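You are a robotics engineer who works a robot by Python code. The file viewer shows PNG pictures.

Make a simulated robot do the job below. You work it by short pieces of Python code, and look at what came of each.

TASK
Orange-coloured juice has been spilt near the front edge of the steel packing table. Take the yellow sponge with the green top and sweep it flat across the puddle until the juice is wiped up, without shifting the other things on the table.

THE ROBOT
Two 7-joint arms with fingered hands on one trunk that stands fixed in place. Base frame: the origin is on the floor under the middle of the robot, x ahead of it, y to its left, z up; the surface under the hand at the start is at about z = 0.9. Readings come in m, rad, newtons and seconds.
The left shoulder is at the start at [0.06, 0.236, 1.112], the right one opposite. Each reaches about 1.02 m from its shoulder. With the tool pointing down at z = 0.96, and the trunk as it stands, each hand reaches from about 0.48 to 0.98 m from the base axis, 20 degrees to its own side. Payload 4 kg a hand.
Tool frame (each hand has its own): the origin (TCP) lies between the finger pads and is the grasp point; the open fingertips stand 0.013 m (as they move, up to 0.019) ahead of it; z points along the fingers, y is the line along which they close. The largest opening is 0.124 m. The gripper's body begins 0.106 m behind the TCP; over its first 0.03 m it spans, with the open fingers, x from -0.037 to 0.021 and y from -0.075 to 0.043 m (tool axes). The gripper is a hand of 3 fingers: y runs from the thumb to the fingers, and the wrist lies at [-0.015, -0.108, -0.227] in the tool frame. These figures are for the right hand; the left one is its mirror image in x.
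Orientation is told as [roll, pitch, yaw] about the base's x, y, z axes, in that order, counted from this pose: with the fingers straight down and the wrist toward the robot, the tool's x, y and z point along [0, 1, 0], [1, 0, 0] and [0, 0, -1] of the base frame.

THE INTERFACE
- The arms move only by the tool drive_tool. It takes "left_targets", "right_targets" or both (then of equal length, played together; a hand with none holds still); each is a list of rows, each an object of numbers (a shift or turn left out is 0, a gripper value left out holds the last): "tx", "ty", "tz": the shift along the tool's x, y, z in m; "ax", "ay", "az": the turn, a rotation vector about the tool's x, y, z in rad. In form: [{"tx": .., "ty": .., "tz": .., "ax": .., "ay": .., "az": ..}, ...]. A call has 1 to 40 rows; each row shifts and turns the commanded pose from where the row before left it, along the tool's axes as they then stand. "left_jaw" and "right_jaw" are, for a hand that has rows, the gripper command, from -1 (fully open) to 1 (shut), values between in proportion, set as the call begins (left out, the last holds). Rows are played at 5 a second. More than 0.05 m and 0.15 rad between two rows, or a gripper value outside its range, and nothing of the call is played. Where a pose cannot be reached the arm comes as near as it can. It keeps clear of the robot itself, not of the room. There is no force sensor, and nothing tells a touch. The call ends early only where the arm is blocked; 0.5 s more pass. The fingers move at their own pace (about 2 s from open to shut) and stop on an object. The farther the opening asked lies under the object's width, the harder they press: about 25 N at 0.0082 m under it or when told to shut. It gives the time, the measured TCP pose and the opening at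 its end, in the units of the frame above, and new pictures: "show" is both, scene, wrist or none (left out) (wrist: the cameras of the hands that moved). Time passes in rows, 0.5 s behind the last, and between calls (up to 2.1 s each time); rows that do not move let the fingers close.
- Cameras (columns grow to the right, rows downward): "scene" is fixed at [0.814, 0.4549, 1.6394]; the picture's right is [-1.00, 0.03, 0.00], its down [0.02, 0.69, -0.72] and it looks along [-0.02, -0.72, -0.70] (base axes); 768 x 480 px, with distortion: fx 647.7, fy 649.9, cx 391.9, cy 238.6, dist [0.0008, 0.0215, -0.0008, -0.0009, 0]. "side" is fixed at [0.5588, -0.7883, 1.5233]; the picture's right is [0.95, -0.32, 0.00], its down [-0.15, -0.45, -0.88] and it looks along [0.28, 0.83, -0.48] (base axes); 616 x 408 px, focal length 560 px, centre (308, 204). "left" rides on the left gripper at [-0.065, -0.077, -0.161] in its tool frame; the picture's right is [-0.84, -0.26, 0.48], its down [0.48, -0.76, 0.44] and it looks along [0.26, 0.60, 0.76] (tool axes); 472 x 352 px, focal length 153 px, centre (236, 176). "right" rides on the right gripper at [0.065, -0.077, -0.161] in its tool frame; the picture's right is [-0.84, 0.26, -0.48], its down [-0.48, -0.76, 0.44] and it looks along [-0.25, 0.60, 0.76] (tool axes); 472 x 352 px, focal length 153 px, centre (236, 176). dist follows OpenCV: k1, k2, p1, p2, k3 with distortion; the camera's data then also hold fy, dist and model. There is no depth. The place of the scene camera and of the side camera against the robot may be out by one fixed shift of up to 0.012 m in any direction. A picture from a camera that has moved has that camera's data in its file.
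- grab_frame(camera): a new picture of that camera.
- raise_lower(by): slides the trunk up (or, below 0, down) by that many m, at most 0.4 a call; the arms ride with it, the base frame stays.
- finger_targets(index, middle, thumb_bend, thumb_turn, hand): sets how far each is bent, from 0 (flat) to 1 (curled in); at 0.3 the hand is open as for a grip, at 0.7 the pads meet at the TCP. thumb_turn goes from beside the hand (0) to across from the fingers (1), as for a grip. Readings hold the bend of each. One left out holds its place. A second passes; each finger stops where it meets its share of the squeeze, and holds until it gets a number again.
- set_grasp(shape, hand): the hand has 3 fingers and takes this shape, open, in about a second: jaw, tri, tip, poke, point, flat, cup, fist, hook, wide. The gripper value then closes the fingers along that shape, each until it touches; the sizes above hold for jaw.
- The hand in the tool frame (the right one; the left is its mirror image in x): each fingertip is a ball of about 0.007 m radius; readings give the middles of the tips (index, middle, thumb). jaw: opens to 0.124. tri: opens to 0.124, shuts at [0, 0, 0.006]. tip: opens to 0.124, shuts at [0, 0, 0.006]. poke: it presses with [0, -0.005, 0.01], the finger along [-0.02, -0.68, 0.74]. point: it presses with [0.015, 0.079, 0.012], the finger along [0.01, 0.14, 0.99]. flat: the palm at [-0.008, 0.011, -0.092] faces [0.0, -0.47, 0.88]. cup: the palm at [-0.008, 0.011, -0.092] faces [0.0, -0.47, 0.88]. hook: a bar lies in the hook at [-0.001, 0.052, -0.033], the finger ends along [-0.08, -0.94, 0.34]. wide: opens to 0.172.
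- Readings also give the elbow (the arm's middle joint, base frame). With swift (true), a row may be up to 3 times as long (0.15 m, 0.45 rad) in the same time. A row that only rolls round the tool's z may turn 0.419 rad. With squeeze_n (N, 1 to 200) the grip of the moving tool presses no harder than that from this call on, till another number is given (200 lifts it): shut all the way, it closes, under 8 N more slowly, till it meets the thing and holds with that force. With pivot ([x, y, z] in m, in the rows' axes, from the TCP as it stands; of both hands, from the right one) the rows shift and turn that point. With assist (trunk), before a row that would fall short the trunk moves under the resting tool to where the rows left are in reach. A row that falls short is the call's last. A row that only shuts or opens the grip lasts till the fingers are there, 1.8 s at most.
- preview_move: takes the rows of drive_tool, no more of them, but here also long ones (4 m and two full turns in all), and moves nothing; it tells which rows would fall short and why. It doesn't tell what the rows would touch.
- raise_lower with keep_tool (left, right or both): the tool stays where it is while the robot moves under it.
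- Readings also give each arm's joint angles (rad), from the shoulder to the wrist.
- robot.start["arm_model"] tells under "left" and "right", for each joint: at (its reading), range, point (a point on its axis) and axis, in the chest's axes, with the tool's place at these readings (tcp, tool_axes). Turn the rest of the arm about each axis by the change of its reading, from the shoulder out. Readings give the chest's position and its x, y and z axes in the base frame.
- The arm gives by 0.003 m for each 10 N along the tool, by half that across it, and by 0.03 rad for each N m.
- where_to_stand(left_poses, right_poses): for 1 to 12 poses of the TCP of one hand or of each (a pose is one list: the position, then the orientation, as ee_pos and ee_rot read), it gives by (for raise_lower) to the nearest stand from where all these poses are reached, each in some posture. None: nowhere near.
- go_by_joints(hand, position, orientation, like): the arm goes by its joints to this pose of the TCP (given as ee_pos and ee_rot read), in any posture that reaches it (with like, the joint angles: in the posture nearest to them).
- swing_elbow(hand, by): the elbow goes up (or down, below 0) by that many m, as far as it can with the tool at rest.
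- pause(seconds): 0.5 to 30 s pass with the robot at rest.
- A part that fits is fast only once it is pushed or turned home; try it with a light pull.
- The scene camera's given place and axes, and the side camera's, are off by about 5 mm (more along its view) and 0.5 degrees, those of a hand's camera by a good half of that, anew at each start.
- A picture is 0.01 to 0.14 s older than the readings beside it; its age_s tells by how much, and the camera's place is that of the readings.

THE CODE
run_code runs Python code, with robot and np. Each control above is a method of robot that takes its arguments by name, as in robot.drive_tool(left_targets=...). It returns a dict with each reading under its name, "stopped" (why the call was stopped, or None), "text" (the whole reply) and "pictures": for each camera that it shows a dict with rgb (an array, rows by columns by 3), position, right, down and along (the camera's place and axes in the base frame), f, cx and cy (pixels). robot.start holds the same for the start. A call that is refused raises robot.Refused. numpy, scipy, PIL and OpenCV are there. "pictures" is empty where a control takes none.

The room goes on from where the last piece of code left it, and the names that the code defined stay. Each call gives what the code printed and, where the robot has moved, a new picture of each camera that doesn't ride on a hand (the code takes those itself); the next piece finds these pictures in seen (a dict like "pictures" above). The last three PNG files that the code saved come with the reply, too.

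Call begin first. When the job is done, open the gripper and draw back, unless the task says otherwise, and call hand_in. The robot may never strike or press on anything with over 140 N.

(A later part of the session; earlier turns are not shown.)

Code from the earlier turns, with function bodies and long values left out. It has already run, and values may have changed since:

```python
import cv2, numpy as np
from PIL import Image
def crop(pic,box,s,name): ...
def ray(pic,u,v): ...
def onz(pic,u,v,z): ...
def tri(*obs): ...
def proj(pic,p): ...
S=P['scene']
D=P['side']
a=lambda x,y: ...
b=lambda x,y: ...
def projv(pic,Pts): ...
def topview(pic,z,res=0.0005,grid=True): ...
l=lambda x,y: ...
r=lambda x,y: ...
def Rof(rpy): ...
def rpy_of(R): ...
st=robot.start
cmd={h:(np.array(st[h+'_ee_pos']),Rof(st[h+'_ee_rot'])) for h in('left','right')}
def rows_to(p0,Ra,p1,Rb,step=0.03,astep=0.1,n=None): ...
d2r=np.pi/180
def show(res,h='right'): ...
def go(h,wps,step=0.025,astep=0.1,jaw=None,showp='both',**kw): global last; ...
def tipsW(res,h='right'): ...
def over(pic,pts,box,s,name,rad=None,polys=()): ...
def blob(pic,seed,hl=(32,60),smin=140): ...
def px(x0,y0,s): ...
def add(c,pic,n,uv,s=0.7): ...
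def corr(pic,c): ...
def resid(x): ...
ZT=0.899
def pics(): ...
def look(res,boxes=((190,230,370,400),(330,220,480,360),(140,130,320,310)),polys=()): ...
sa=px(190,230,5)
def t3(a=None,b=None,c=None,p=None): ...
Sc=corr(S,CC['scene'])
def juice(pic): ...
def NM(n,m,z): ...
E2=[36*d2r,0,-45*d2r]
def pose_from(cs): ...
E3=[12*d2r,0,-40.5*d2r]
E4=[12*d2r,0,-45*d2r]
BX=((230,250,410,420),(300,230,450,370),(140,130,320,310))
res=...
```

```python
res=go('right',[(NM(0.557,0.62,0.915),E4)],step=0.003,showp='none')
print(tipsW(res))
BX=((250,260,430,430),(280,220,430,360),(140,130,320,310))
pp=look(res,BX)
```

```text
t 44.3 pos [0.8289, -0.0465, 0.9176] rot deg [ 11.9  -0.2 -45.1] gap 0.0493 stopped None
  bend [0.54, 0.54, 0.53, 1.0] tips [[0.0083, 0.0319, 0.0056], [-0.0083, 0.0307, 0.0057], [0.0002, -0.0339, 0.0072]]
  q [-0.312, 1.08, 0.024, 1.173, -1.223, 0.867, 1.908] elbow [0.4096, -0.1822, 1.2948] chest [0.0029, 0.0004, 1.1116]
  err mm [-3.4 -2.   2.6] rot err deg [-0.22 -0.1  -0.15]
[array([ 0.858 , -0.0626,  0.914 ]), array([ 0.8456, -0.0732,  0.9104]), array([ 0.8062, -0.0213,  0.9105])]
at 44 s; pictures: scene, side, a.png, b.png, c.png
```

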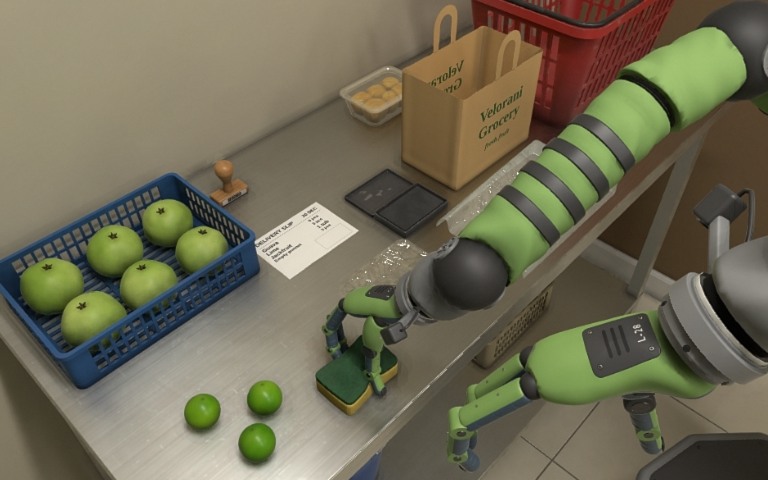

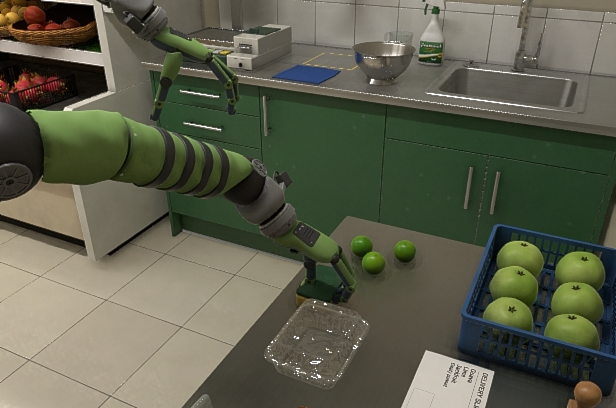

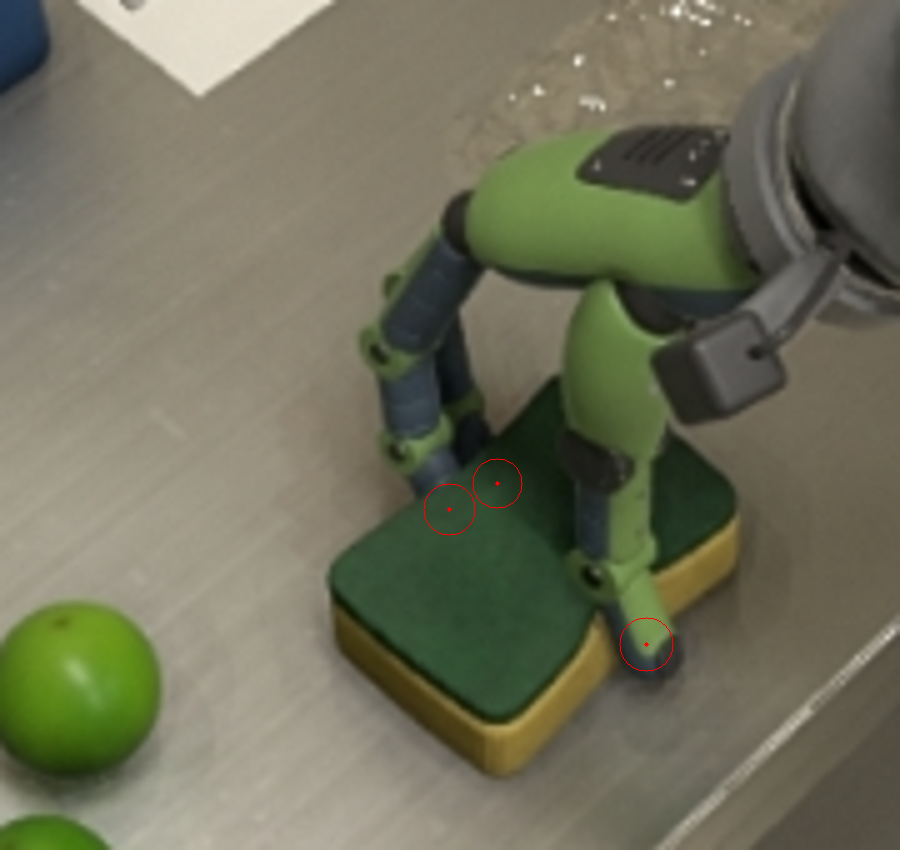

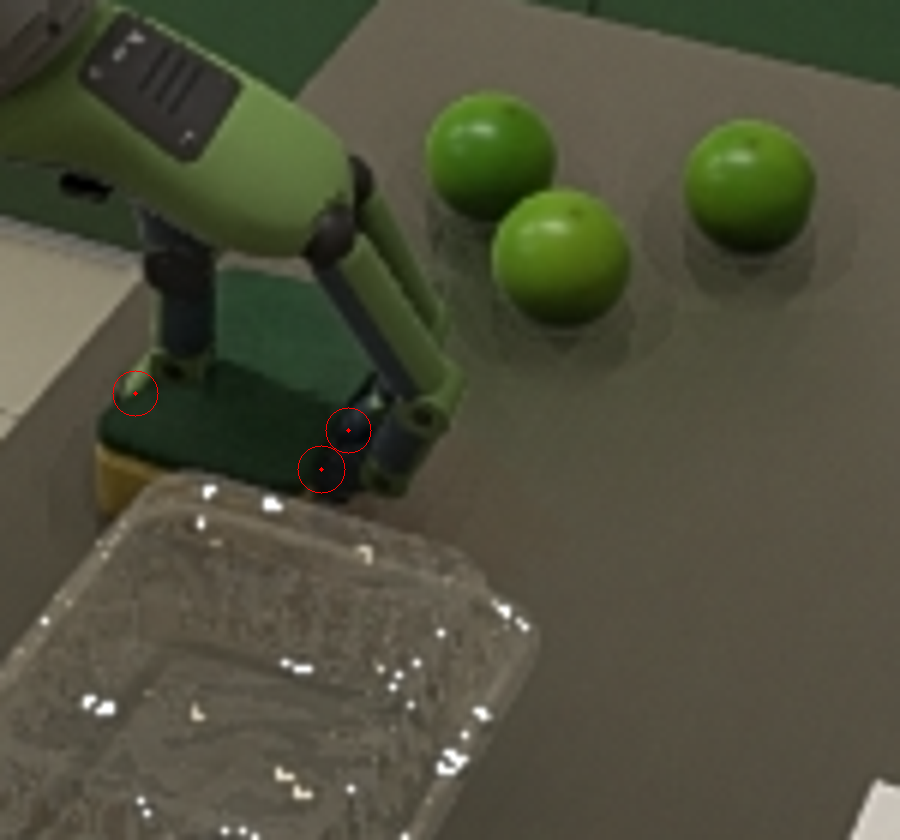

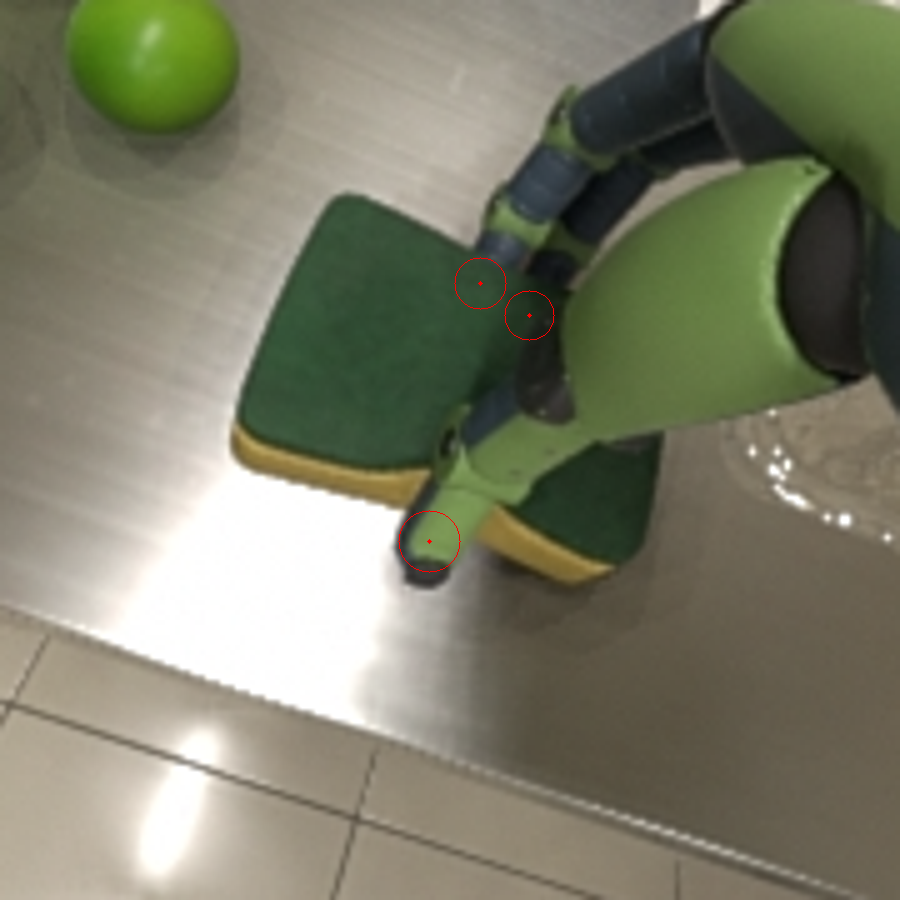

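```python
res=go('right',[(NM(0.558,0.600,0.915),E4),(NM(0.557,0.70,0.915),E4)],step=0.0035,showp='none')
res=go('right',[(NM(0.557,0.77,0.915),E4)],step=0.0035,showp='none')
BX=((230,250,410,420),(290,230,440,370),(140,150,340,350))
pp=look(res,BX)
def redmap(p,name):
    im=topview(p,ZT,0.0005,False).astype(float)
    im=cv2.GaussianBlur(im,(0,0),3)
    r=(im[...,0]-im[...,1])/(im.sum(-1)/3+1)
    o=np.clip((r-0.0)/0.2*255,0,255).astype('u1')
    Image.fromarray(np.hstack([topview(p,ZT,0.0005,True)[300:800,200:700],cv2.applyColorMap(o,cv2.COLORMAP_JET)[300:800,200:700,::-1]])).save(name)
redmap(pp['scene'],'b.png')
```

```text
t 51.9 pos [0.8863, -0.1004, 0.9175] rot deg [ 11.9   0.  -45.1] gap 0.0499 stopped None
  bend [0.54, 0.54, 0.53, 1.0] tips [[0.008, 0.031, 0.0046], [-0.0083, 0.0307, 0.0057], [0.0, -0.0349, 0.007]]
  q [-0.211, 1.168, 0.051, 0.929, -1.148, 0.871, 1.681] elbow [0.434, -0.1989, 1.2553] chest [0.0029, 0.0004, 1.1116]
  err mm [-2.5  0.7  2.5] rot err deg [-0.1   0.1  -0.15]
t 56.6 pos [0.9333, -0.1504, 0.9186] rot deg [ 11.9  -0.1 -45.1] gap 0.0499 stopped None
  bend [0.54, 0.54, 0.53, 1.0] tips [[0.008, 0.031, 0.0046], [-0.0083, 0.0307, 0.0057], [0.0, -0.0349, 0.007]]
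  q [-0.129, 1.325, 0.113, 0.553, -1.063, 0.934, 1.4] elbow [0.4537, -0.2041, 1.187] chest [0.003, 0.0003, 1.1116]
  err mm [-5.   0.2  3.6] rot err deg [-0.18  0.02 -0.15]
at 57 s; pictures: scene, side, a.png, c.png, b.png
```

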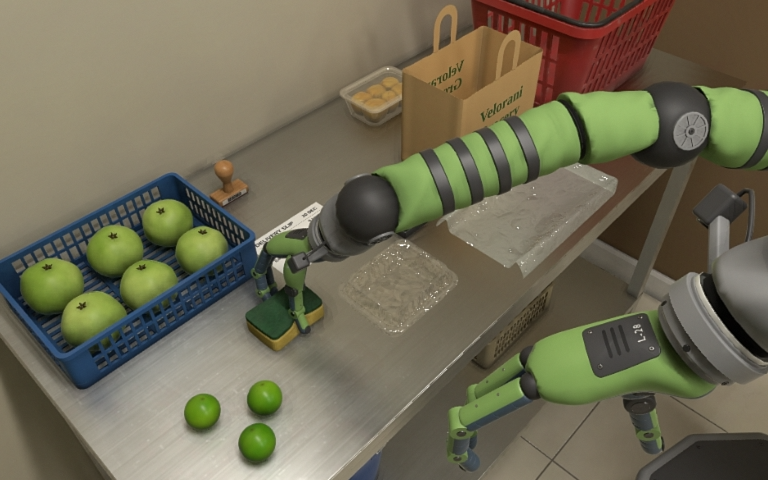

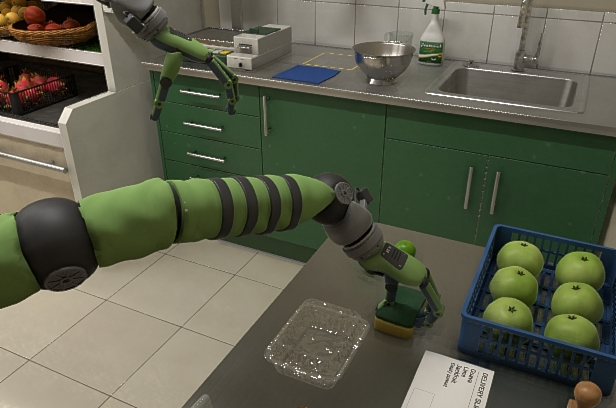

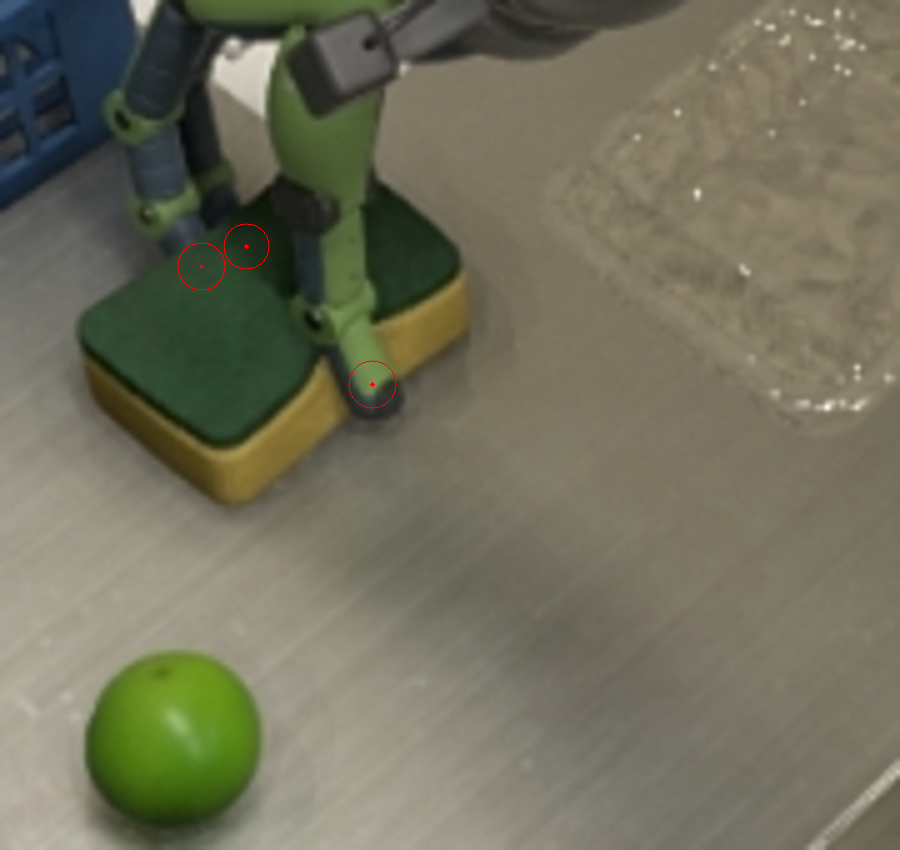

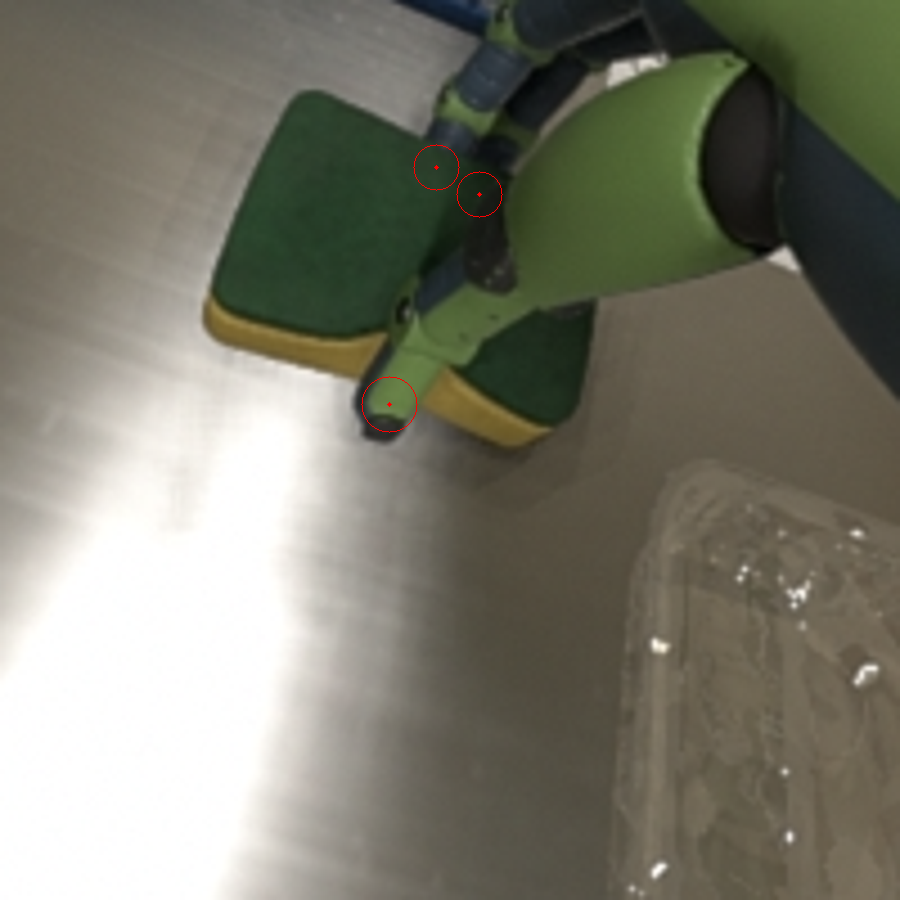

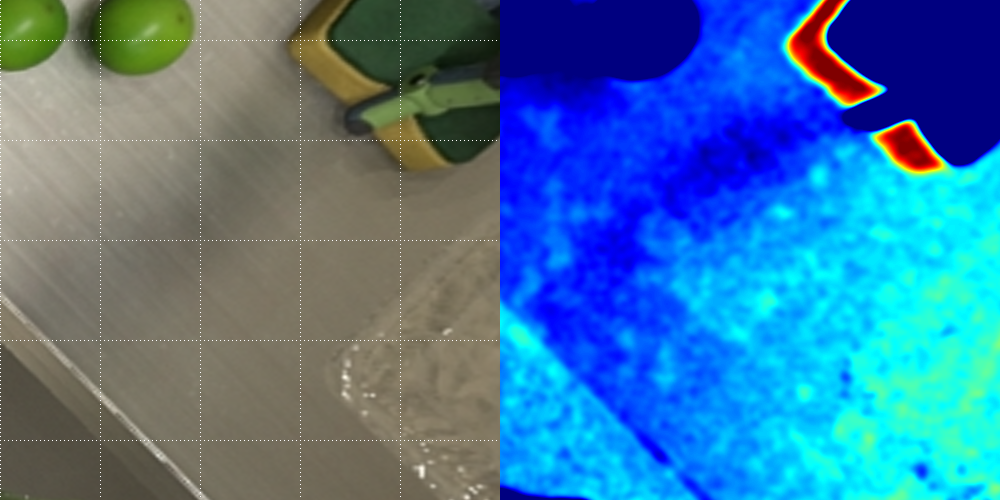

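```python
res=go('right',[(NM(0.557,0.68,0.915),E4)],step=0.0035,showp='none')
res=go('right',[(NM(0.558,0.603,0.915),E4),(NM(0.565,0.603,0.915),E4)],step=0.0035,showp='none')
res=go('right',[(NM(0.563,0.69,0.915),E4)],step=0.0035,showp='none')
res=go('right',[(NM(0.562,0.772,0.915),E4)],step=0.0035,showp='none')
pp=look(res,BX)
redmap(pp['scene'],'c.png')
```

```text
t 62.1 pos [0.8711, -0.0853, 0.9182] rot deg [ 11.9  -0.2 -45.1] gap 0.0498 stopped None
  bend [0.54, 0.54, 0.53, 1.0] tips [[0.008, 0.031, 0.0046], [-0.0083, 0.0307, 0.0057], [0.0, -0.0349, 0.007]]
  q [-0.234, 1.138, 0.052, 1.002, -1.183, 0.871, 1.749] elbow [0.4269, -0.1948, 1.264] chest [0.0033, -0.0001, 1.1096]
  err mm [-3.6  1.7  3.2] rot err deg [-0.22 -0.1  -0.15]
t 67.6 pos [0.8213, -0.0267, 0.9193] rot deg [ 11.8  -0.1 -45.1] gap 0.0498 stopped None
  bend [0.54, 0.54, 0.53, 1.0] tips [[0.008, 0.031, 0.0046], [-0.0083, 0.0307, 0.0057], [0.0, -0.0349, 0.007]]
  q [-0.347, 1.087, 0.014, 1.175, -1.208, 0.881, 1.925] elbow [0.4068, -0.1667, 1.2974] chest [0.0031, 0.0, 1.1096]
  err mm [-4.6  0.2  4.3] rot err deg [-0.22  0.06 -0.15]
t 72.9 pos [0.8797, -0.0904, 0.9176] rot deg [ 11.9  -0.1 -45.1] gap 0.0499 stopped None
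  bend [0.54, 0.54, 0.53, 1.0] tips [[0.008, 0.031, 0.0046], [-0.0083, 0.0307, 0.0057], [0.0, -0.0349, 0.007]]
  q [-0.22, 1.166, 0.063, 0.942, -1.169, 0.88, 1.707] elbow [0.4308, -0.1977, 1.2552] chest [0.0023, 0.0014, 1.1108]
  err mm [-6.3 -0.6  2.6] rot err deg [-0.14 -0.02 -0.15]
t 78.4 pos [0.9392, -0.1493, 0.9172] rot deg [ 11.8  -0.1 -45.2] gap 0.0499 stopped None
  bend [0.54, 0.54, 0.53, 1.0] tips [[0.008, 0.031, 0.0046], [-0.0083, 0.0307, 0.0057], [0.0, -0.0349, 0.007]]
  q [-0.127, 1.365, 0.14, 0.473, -1.065, 0.96, 1.361] elbow [0.4531, -0.1988, 1.1726] chest [0.0024, 0.0013, 1.1108]
  err mm [-4.1 -0.8  2.2] rot err deg [-0.22  0.06 -0.21]
at 78 s; pictures: scene, side, a.png, b.png, c.png
```

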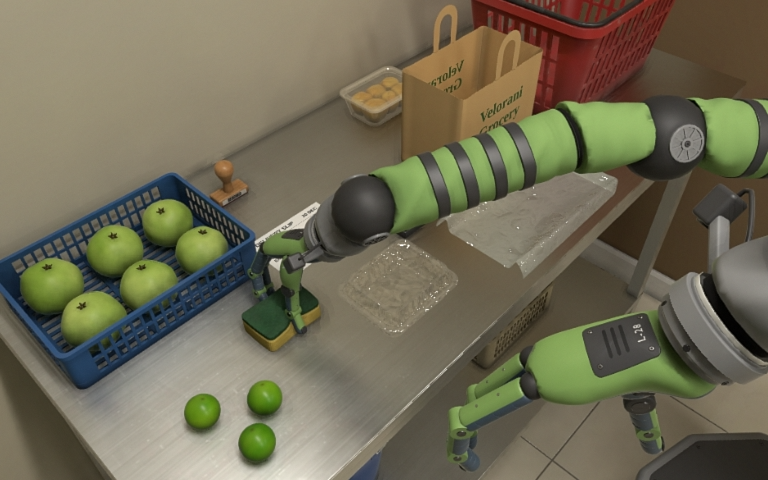

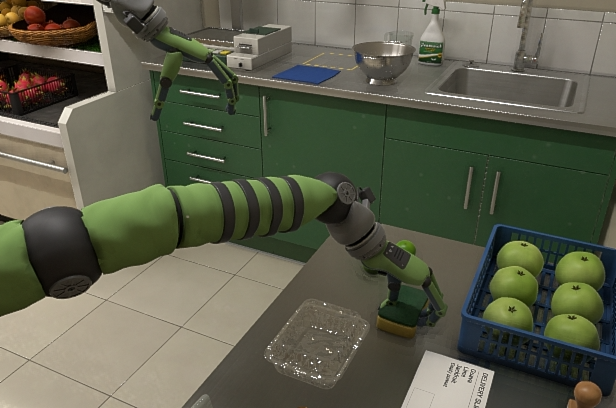

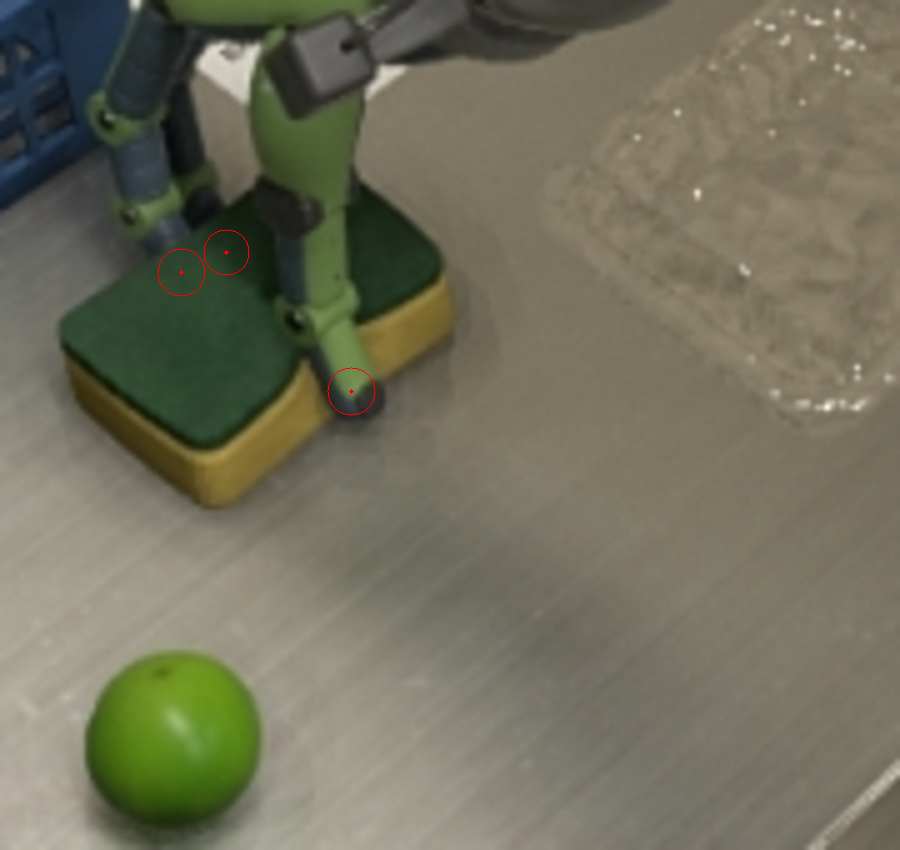

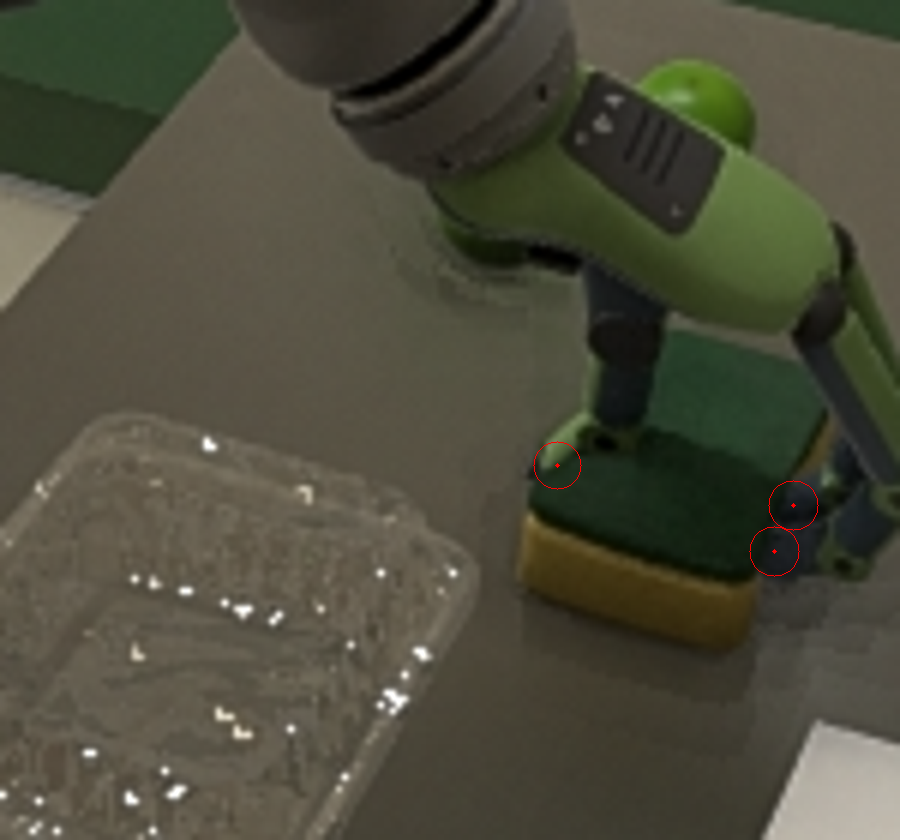

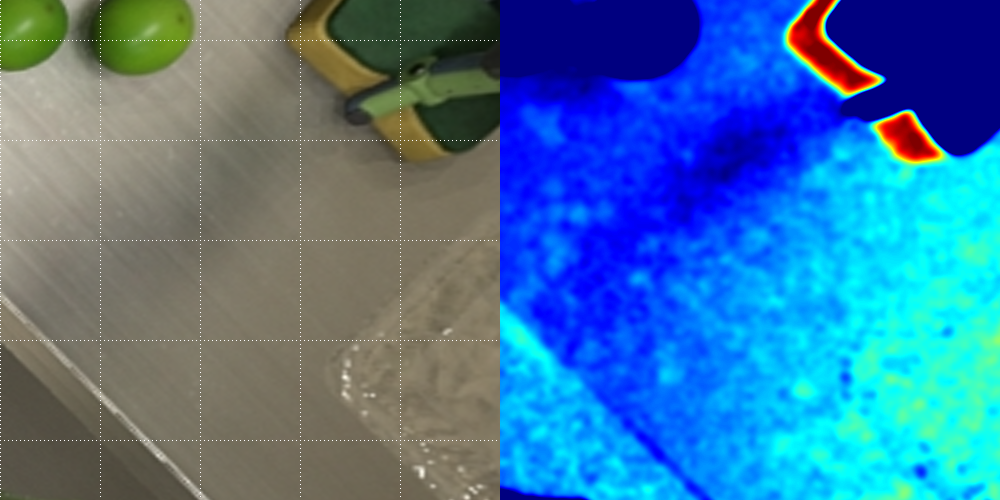

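```python
res=go('right',[(NM(0.562,0.772,0.917),E4)],showp='none')
res=robot.drive_tool(right_targets=[{}]*5,right_jaw=-0.38);show(res)
res=go('right',[(NM(0.562,0.770,0.948),E4),(NM(0.560,0.770,0.948),E2)],step=0.01,astep=0.07,showp='none')
BX=((190,230,370,400),(330,220,480,360),(140,130,320,310))
pp=look(res,BX)
```

```text
t 78.9 pos [0.9391, -0.1474, 0.9183] rot deg [ 11.7  -0.1 -45.2] gap 0.0499 stopped None
  bend [0.54, 0.54, 0.53, 1.0] tips [[0.008, 0.031, 0.0046], [-0.0083, 0.0307, 0.0057], [0.0, -0.0349, 0.007]]
  q [-0.129, 1.363, 0.14, 0.473, -1.065, 0.962, 1.361] elbow [0.4531, -0.1988, 1.1726] chest [0.0025, 0.0013, 1.1108]
  err mm [-4.2  1.1  1.3] rot err deg [-0.26  0.1  -0.21]
t 80.8 pos [0.9392, -0.1471, 0.9183] rot deg [ 11.9  -0.2 -45.1] gap 0.0881 stopped None
  bend [0.42, 0.42, 0.42, 0.99] tips [[0.0084, 0.0499, 0.0049], [-0.0089, 0.0496, 0.0045], [0.0, -0.0509, 0.0036]]
  q [-0.129, 1.363, 0.138, 0.475, -1.065, 0.96, 1.361] elbow [0.4513, -0.1984, 1.1716] chest [0.0027, 0.0012, 1.1108]
t 83.5 pos [0.9359, -0.149, 0.9504] rot deg [ 36.1   0.2 -45.5] gap 0.087 stopped None
  bend [0.42, 0.42, 0.43, 0.99] tips [[0.0084, 0.0499, 0.0049], [-0.0089, 0.0496, 0.0045], [0.0, -0.0509, 0.0036]]
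  q [-0.108, 1.051, -0.037, 1.1, -1.325, 0.38, 2.079] elbow [0.424, -0.2565, 1.2776] chest [0.0026, 0.001, 1.1111]
  err mm [-4.6 -0.5  2.4] rot err deg [ 0.19  0.05 -0.49]
at 83 s; pictures: scene, side, a.png, b.png, c.png
```

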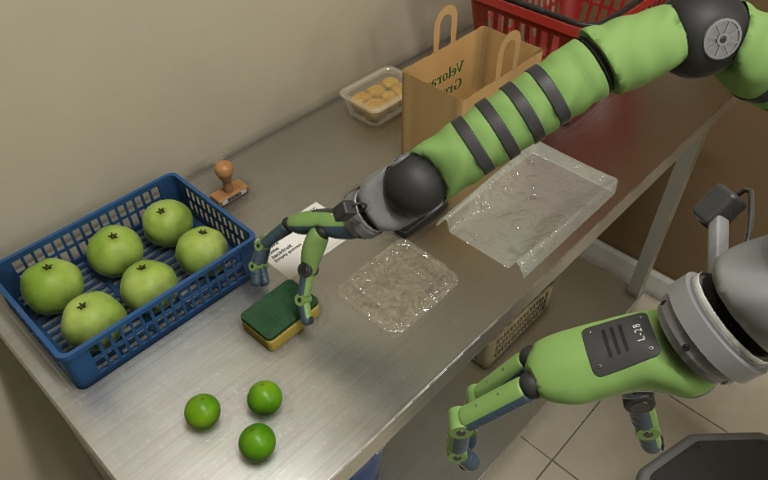

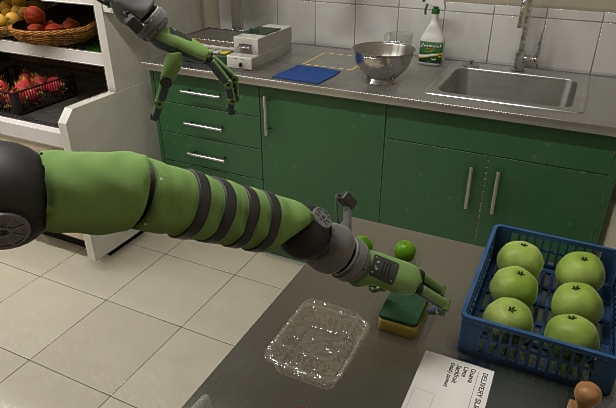

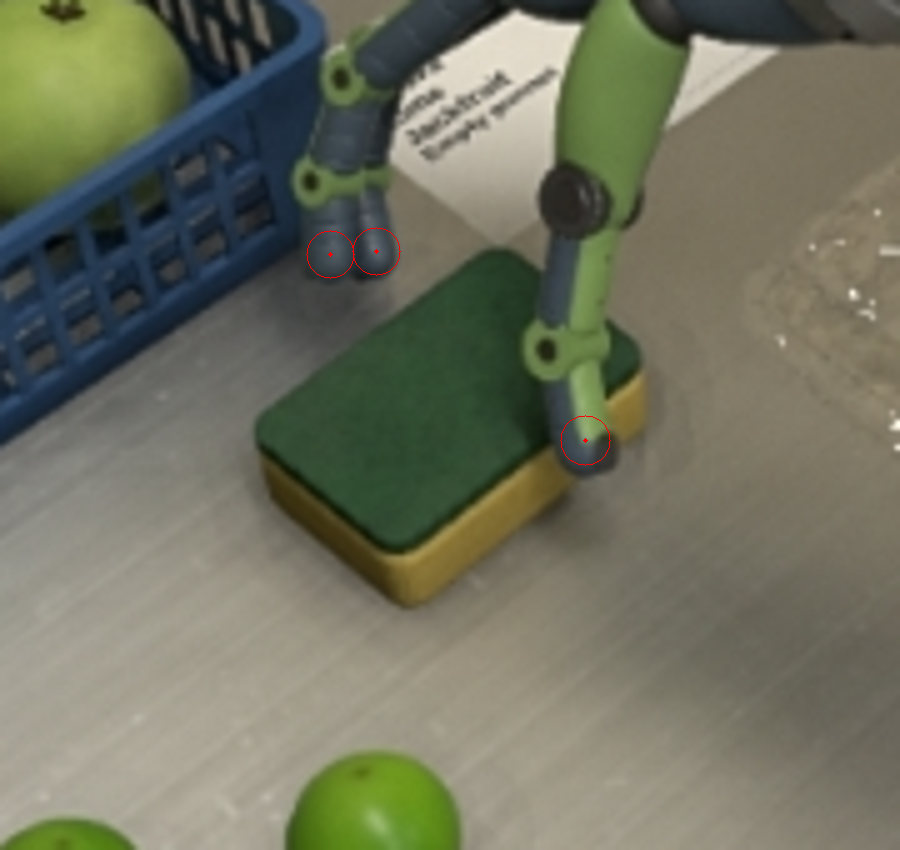

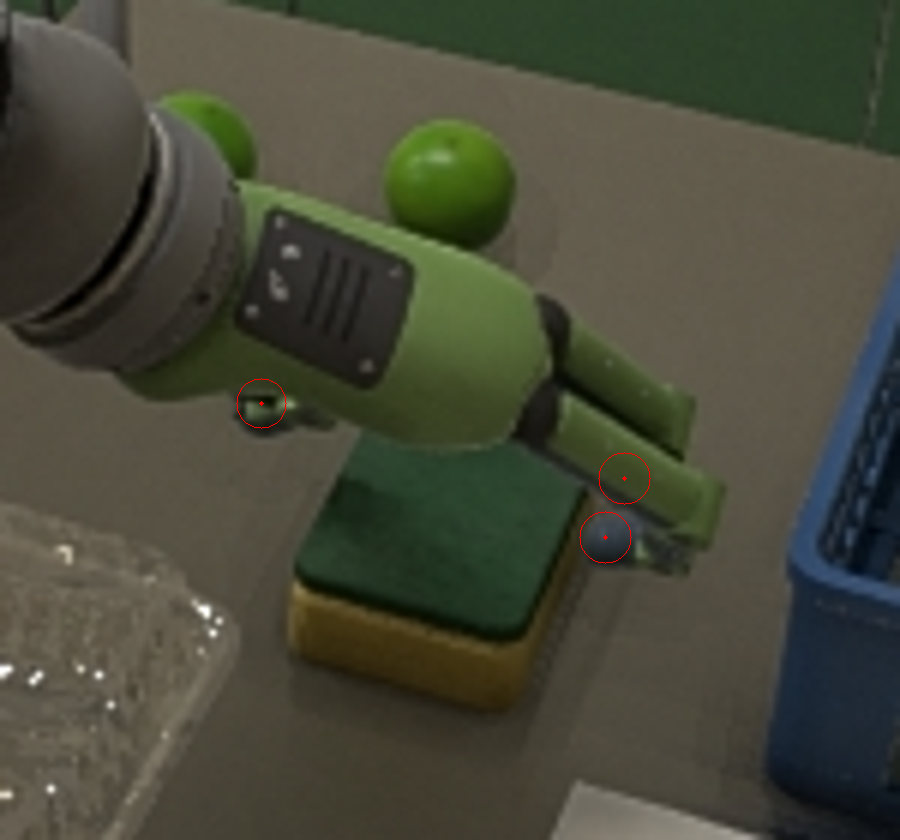

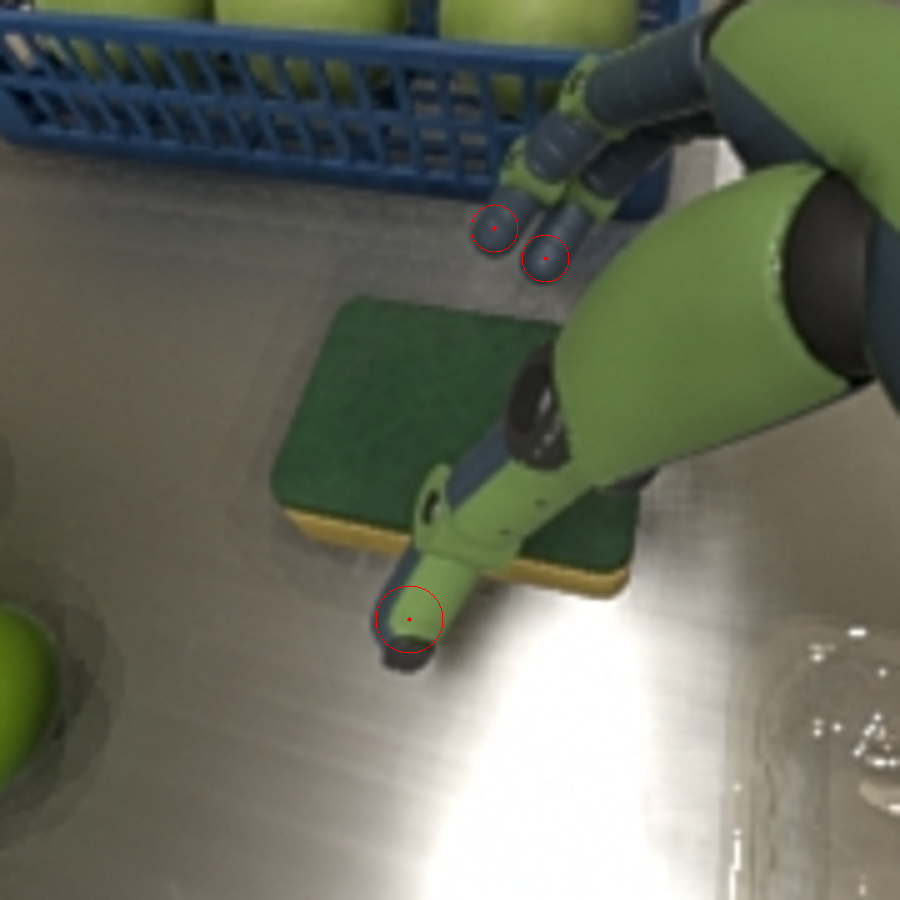

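```python
cs=[onz(pp['scene'],*sa(*c),0.9275) for c in ((248,432),(500,238),(652,352),(396,553))]
cen=pose_from(cs)
off=np.array(res['right_ee_pos'])-cmd['right'][0]
Eg=[36*d2r,0,-43.5*d2r]
g=np.array([cen[0]-0.002,cen[1]-0.002,0.922])
res=go('right',[(g-off,Eg)],step=0.007,showp='none')
res=robot.drive_tool(right_targets=[{}]*8,right_jaw=0.15);show(res)
Ef=[36*d2r,0,-69*d2r]
res=go('right',[(np.array([0.977,-0.123,0.9225])-off,Ef)],step=0.004,astep=0.03,showp='none')
pp=look(res,BX)
```

```text
cen [ 0.9436 -0.1467  0.9275] n,m 0.5634784268117212 0.7710004724723665 len 0.0952043527925321 47.070229786135855 wid 0.06407774469613939 46.3486112319317
t 85.6 pos [0.9422, -0.1478, 0.9229] rot deg [ 35.8   0.3 -43.7] gap 0.087 stopped None
  bend [0.42, 0.42, 0.43, 0.99] tips [[0.0084, 0.0499, 0.0049], [-0.0089, 0.0496, 0.0045], [0.0, -0.0509, 0.0036]]
  q [-0.084, 1.107, -0.03, 1.052, -1.318, 0.349, 2.04] elbow [0.4331, -0.2552, 1.2583] chest [0.0026, 0.001, 1.1111]
  err mm [-4.   0.4  3.3] rot err deg [ 0.02  0.38 -0.22]
t 88.1 pos [0.9424, -0.1479, 0.9231] rot deg [ 35.8   0.3 -43.7] gap 0.0511 stopped None
  bend [0.53, 0.53, 0.53, 1.0] tips [[0.0074, 0.0323, 0.0052], [-0.0091, 0.0336, 0.0063], [0.0002, -0.0335, 0.0068]]
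  q [-0.084, 1.107, -0.03, 1.052, -1.318, 0.349, 2.04] elbow [0.4331, -0.2552, 1.2583] chest [0.0025, 0.001, 1.1111]
t 91.7 pos [0.978, -0.1223, 0.9222] rot deg [ 35.7   0.2 -69.3] gap 0.0513 stopped None
  bend [0.53, 0.53, 0.53, 1.0] tips [[0.0074, 0.0323, 0.0052], [-0.0091, 0.0336, 0.0063], [0.0002, -0.0335, 0.0068]]
  q [-0.216, 1.381, -0.073, 0.579, -1.168, 0.827, 2.199] elbow [0.4474, -0.1716, 1.1727] chest [0.0024, 0.0013, 1.1111]
  err mm [-3.6  0.2  2.1] rot err deg [ 0.11  0.37 -0.27]
at 92 s; pictures: scene, side, a.png, b.png, c.png
```

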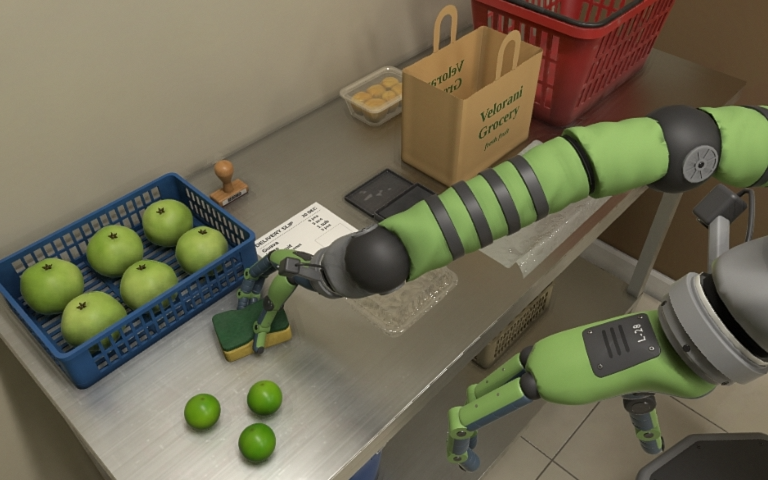

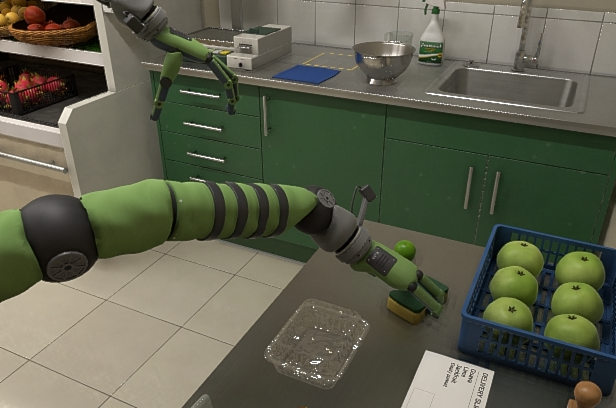

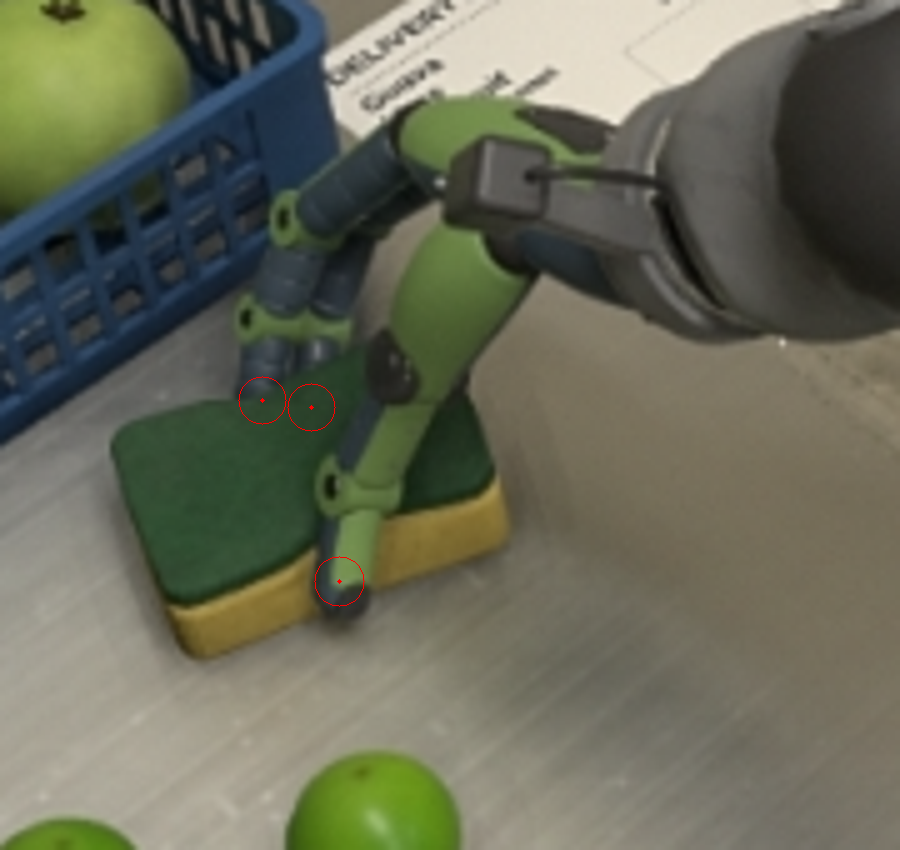

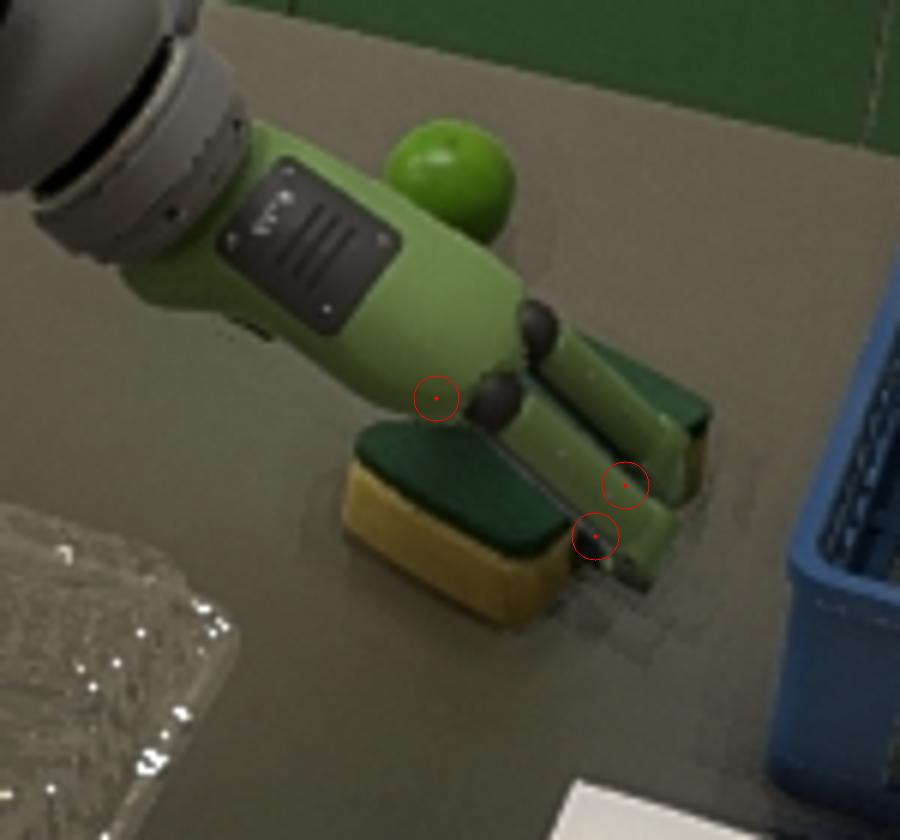

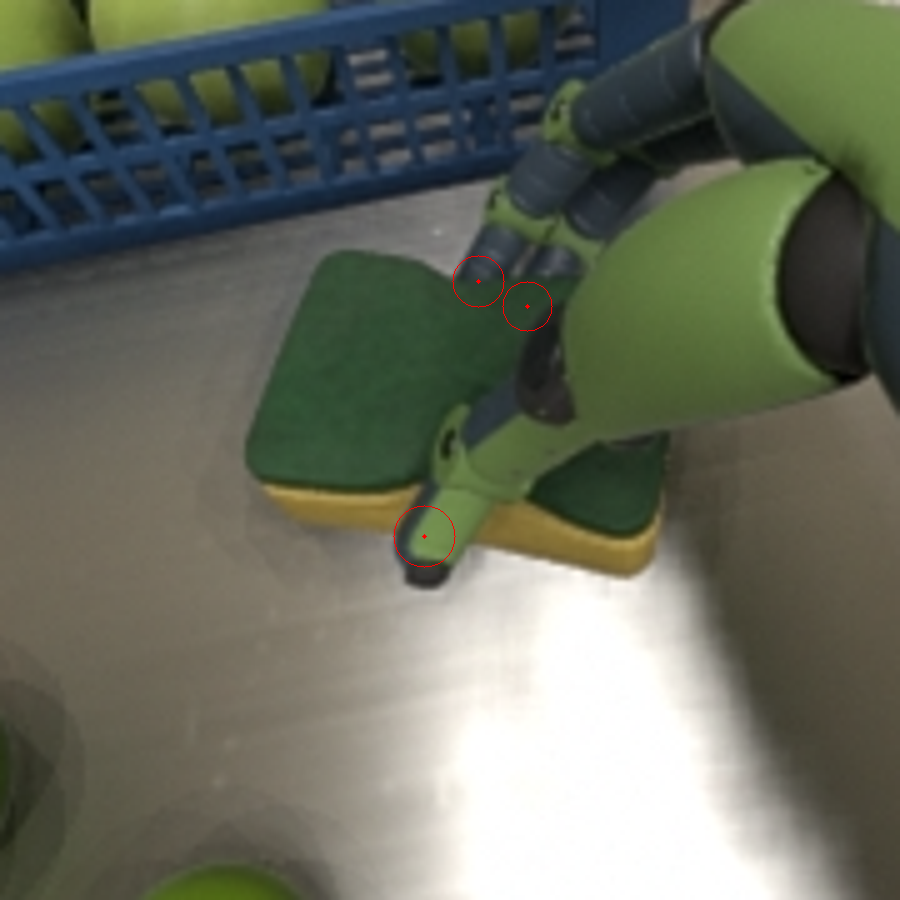

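```python
res=robot.drive_tool(right_targets=[{}]*6,right_jaw=-0.55);show(res)
res=go('right',[([0.978,-0.122,0.95],Ef),([0.965,-0.122,0.995],Ef),([0.90,-0.12,1.07],Ef)],step=0.015,showp='none')
res=go('right',[(st['right_ee_pos'],st['right_ee_rot'])],jaw=-1,showp='none')
def avg(c,n=4): return np.mean([robot.grab_frame(camera=c)['pictures'][c]['rgb'].astype(float) for _ in range(n)],0)
fs=avg('scene');fd=avg('side')
df=np.clip(128+3*(fs-S['rgb']),0,255).astype('u1');Image.fromarray(df).resize((1152,720)).save('a.png')
p=dict(Sc);p['rgb']=fs.astype('u1');redmap(p,'b.png')
Image.fromarray(np.hstack([D['rgb'][220:400,250:470],fd.astype('u1')[220:400,250:470]])).resize((1540,630),Image.BICUBIC).save('c.png')
print('orange px left',len(juice(p)))
```

```text
t 93.6 pos [0.9782, -0.1216, 0.9215] rot deg [ 35.8   0.2 -69.3] gap 0.0955 stopped None
  bend [0.39, 0.39, 0.37, 0.99] tips [[0.0082, 0.0548, 0.0045], [-0.0094, 0.055, 0.0047], [-0.0004, -0.0545, 0.0038]]
  q [-0.216, 1.382, -0.073, 0.578, -1.168, 0.826, 2.199] elbow [0.4506, -0.1723, 1.1753] chest [0.0027, 0.0013, 1.1111]
t 97.0 pos [0.8987, -0.1179, 1.0694] rot deg [ 36.    0.1 -69.3] gap 0.0955 stopped None
  bend [0.39, 0.39, 0.37, 0.99] tips [[0.0082, 0.0548, 0.0045], [-0.0094, 0.055, 0.0047], [0.0009, -0.0561, 0.0032]]
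  q [-0.344, 0.935, -0.094, 1.112, -1.22, 0.867, 2.337] elbow [0.3815, -0.1981, 1.3392] chest [0.0024, 0.0013, 1.1107]
  err mm [-1.3  2.1 -0.6] rot err deg [ 0.05  0.04 -0.27]
t 101.0 pos [0.5633, -0.349, 1.1698] rot deg [ 0.1 -0.1 -0.1] gap 0.1232 stopped None
  bend [0.3, 0.3, 0.29, 0.98] tips [[0.0077, 0.0676, 0.0057], [-0.0088, 0.0691, 0.0056], [-0.0005, -0.0685, 0.0016]]
  q [0.148, -0.024, 0.087, 1.932, -0.435, 0.588, 0.105] elbow [0.0882, -0.3743, 1.4824] chest [0.0024, 0.0, 1.1116]
  err mm [-0.3  2.   0.8] rot err deg [ 0.11 -0.11 -0.29]
orange px left 0
at 101 s; pictures: scene, side, a.png, b.png, c.png
```

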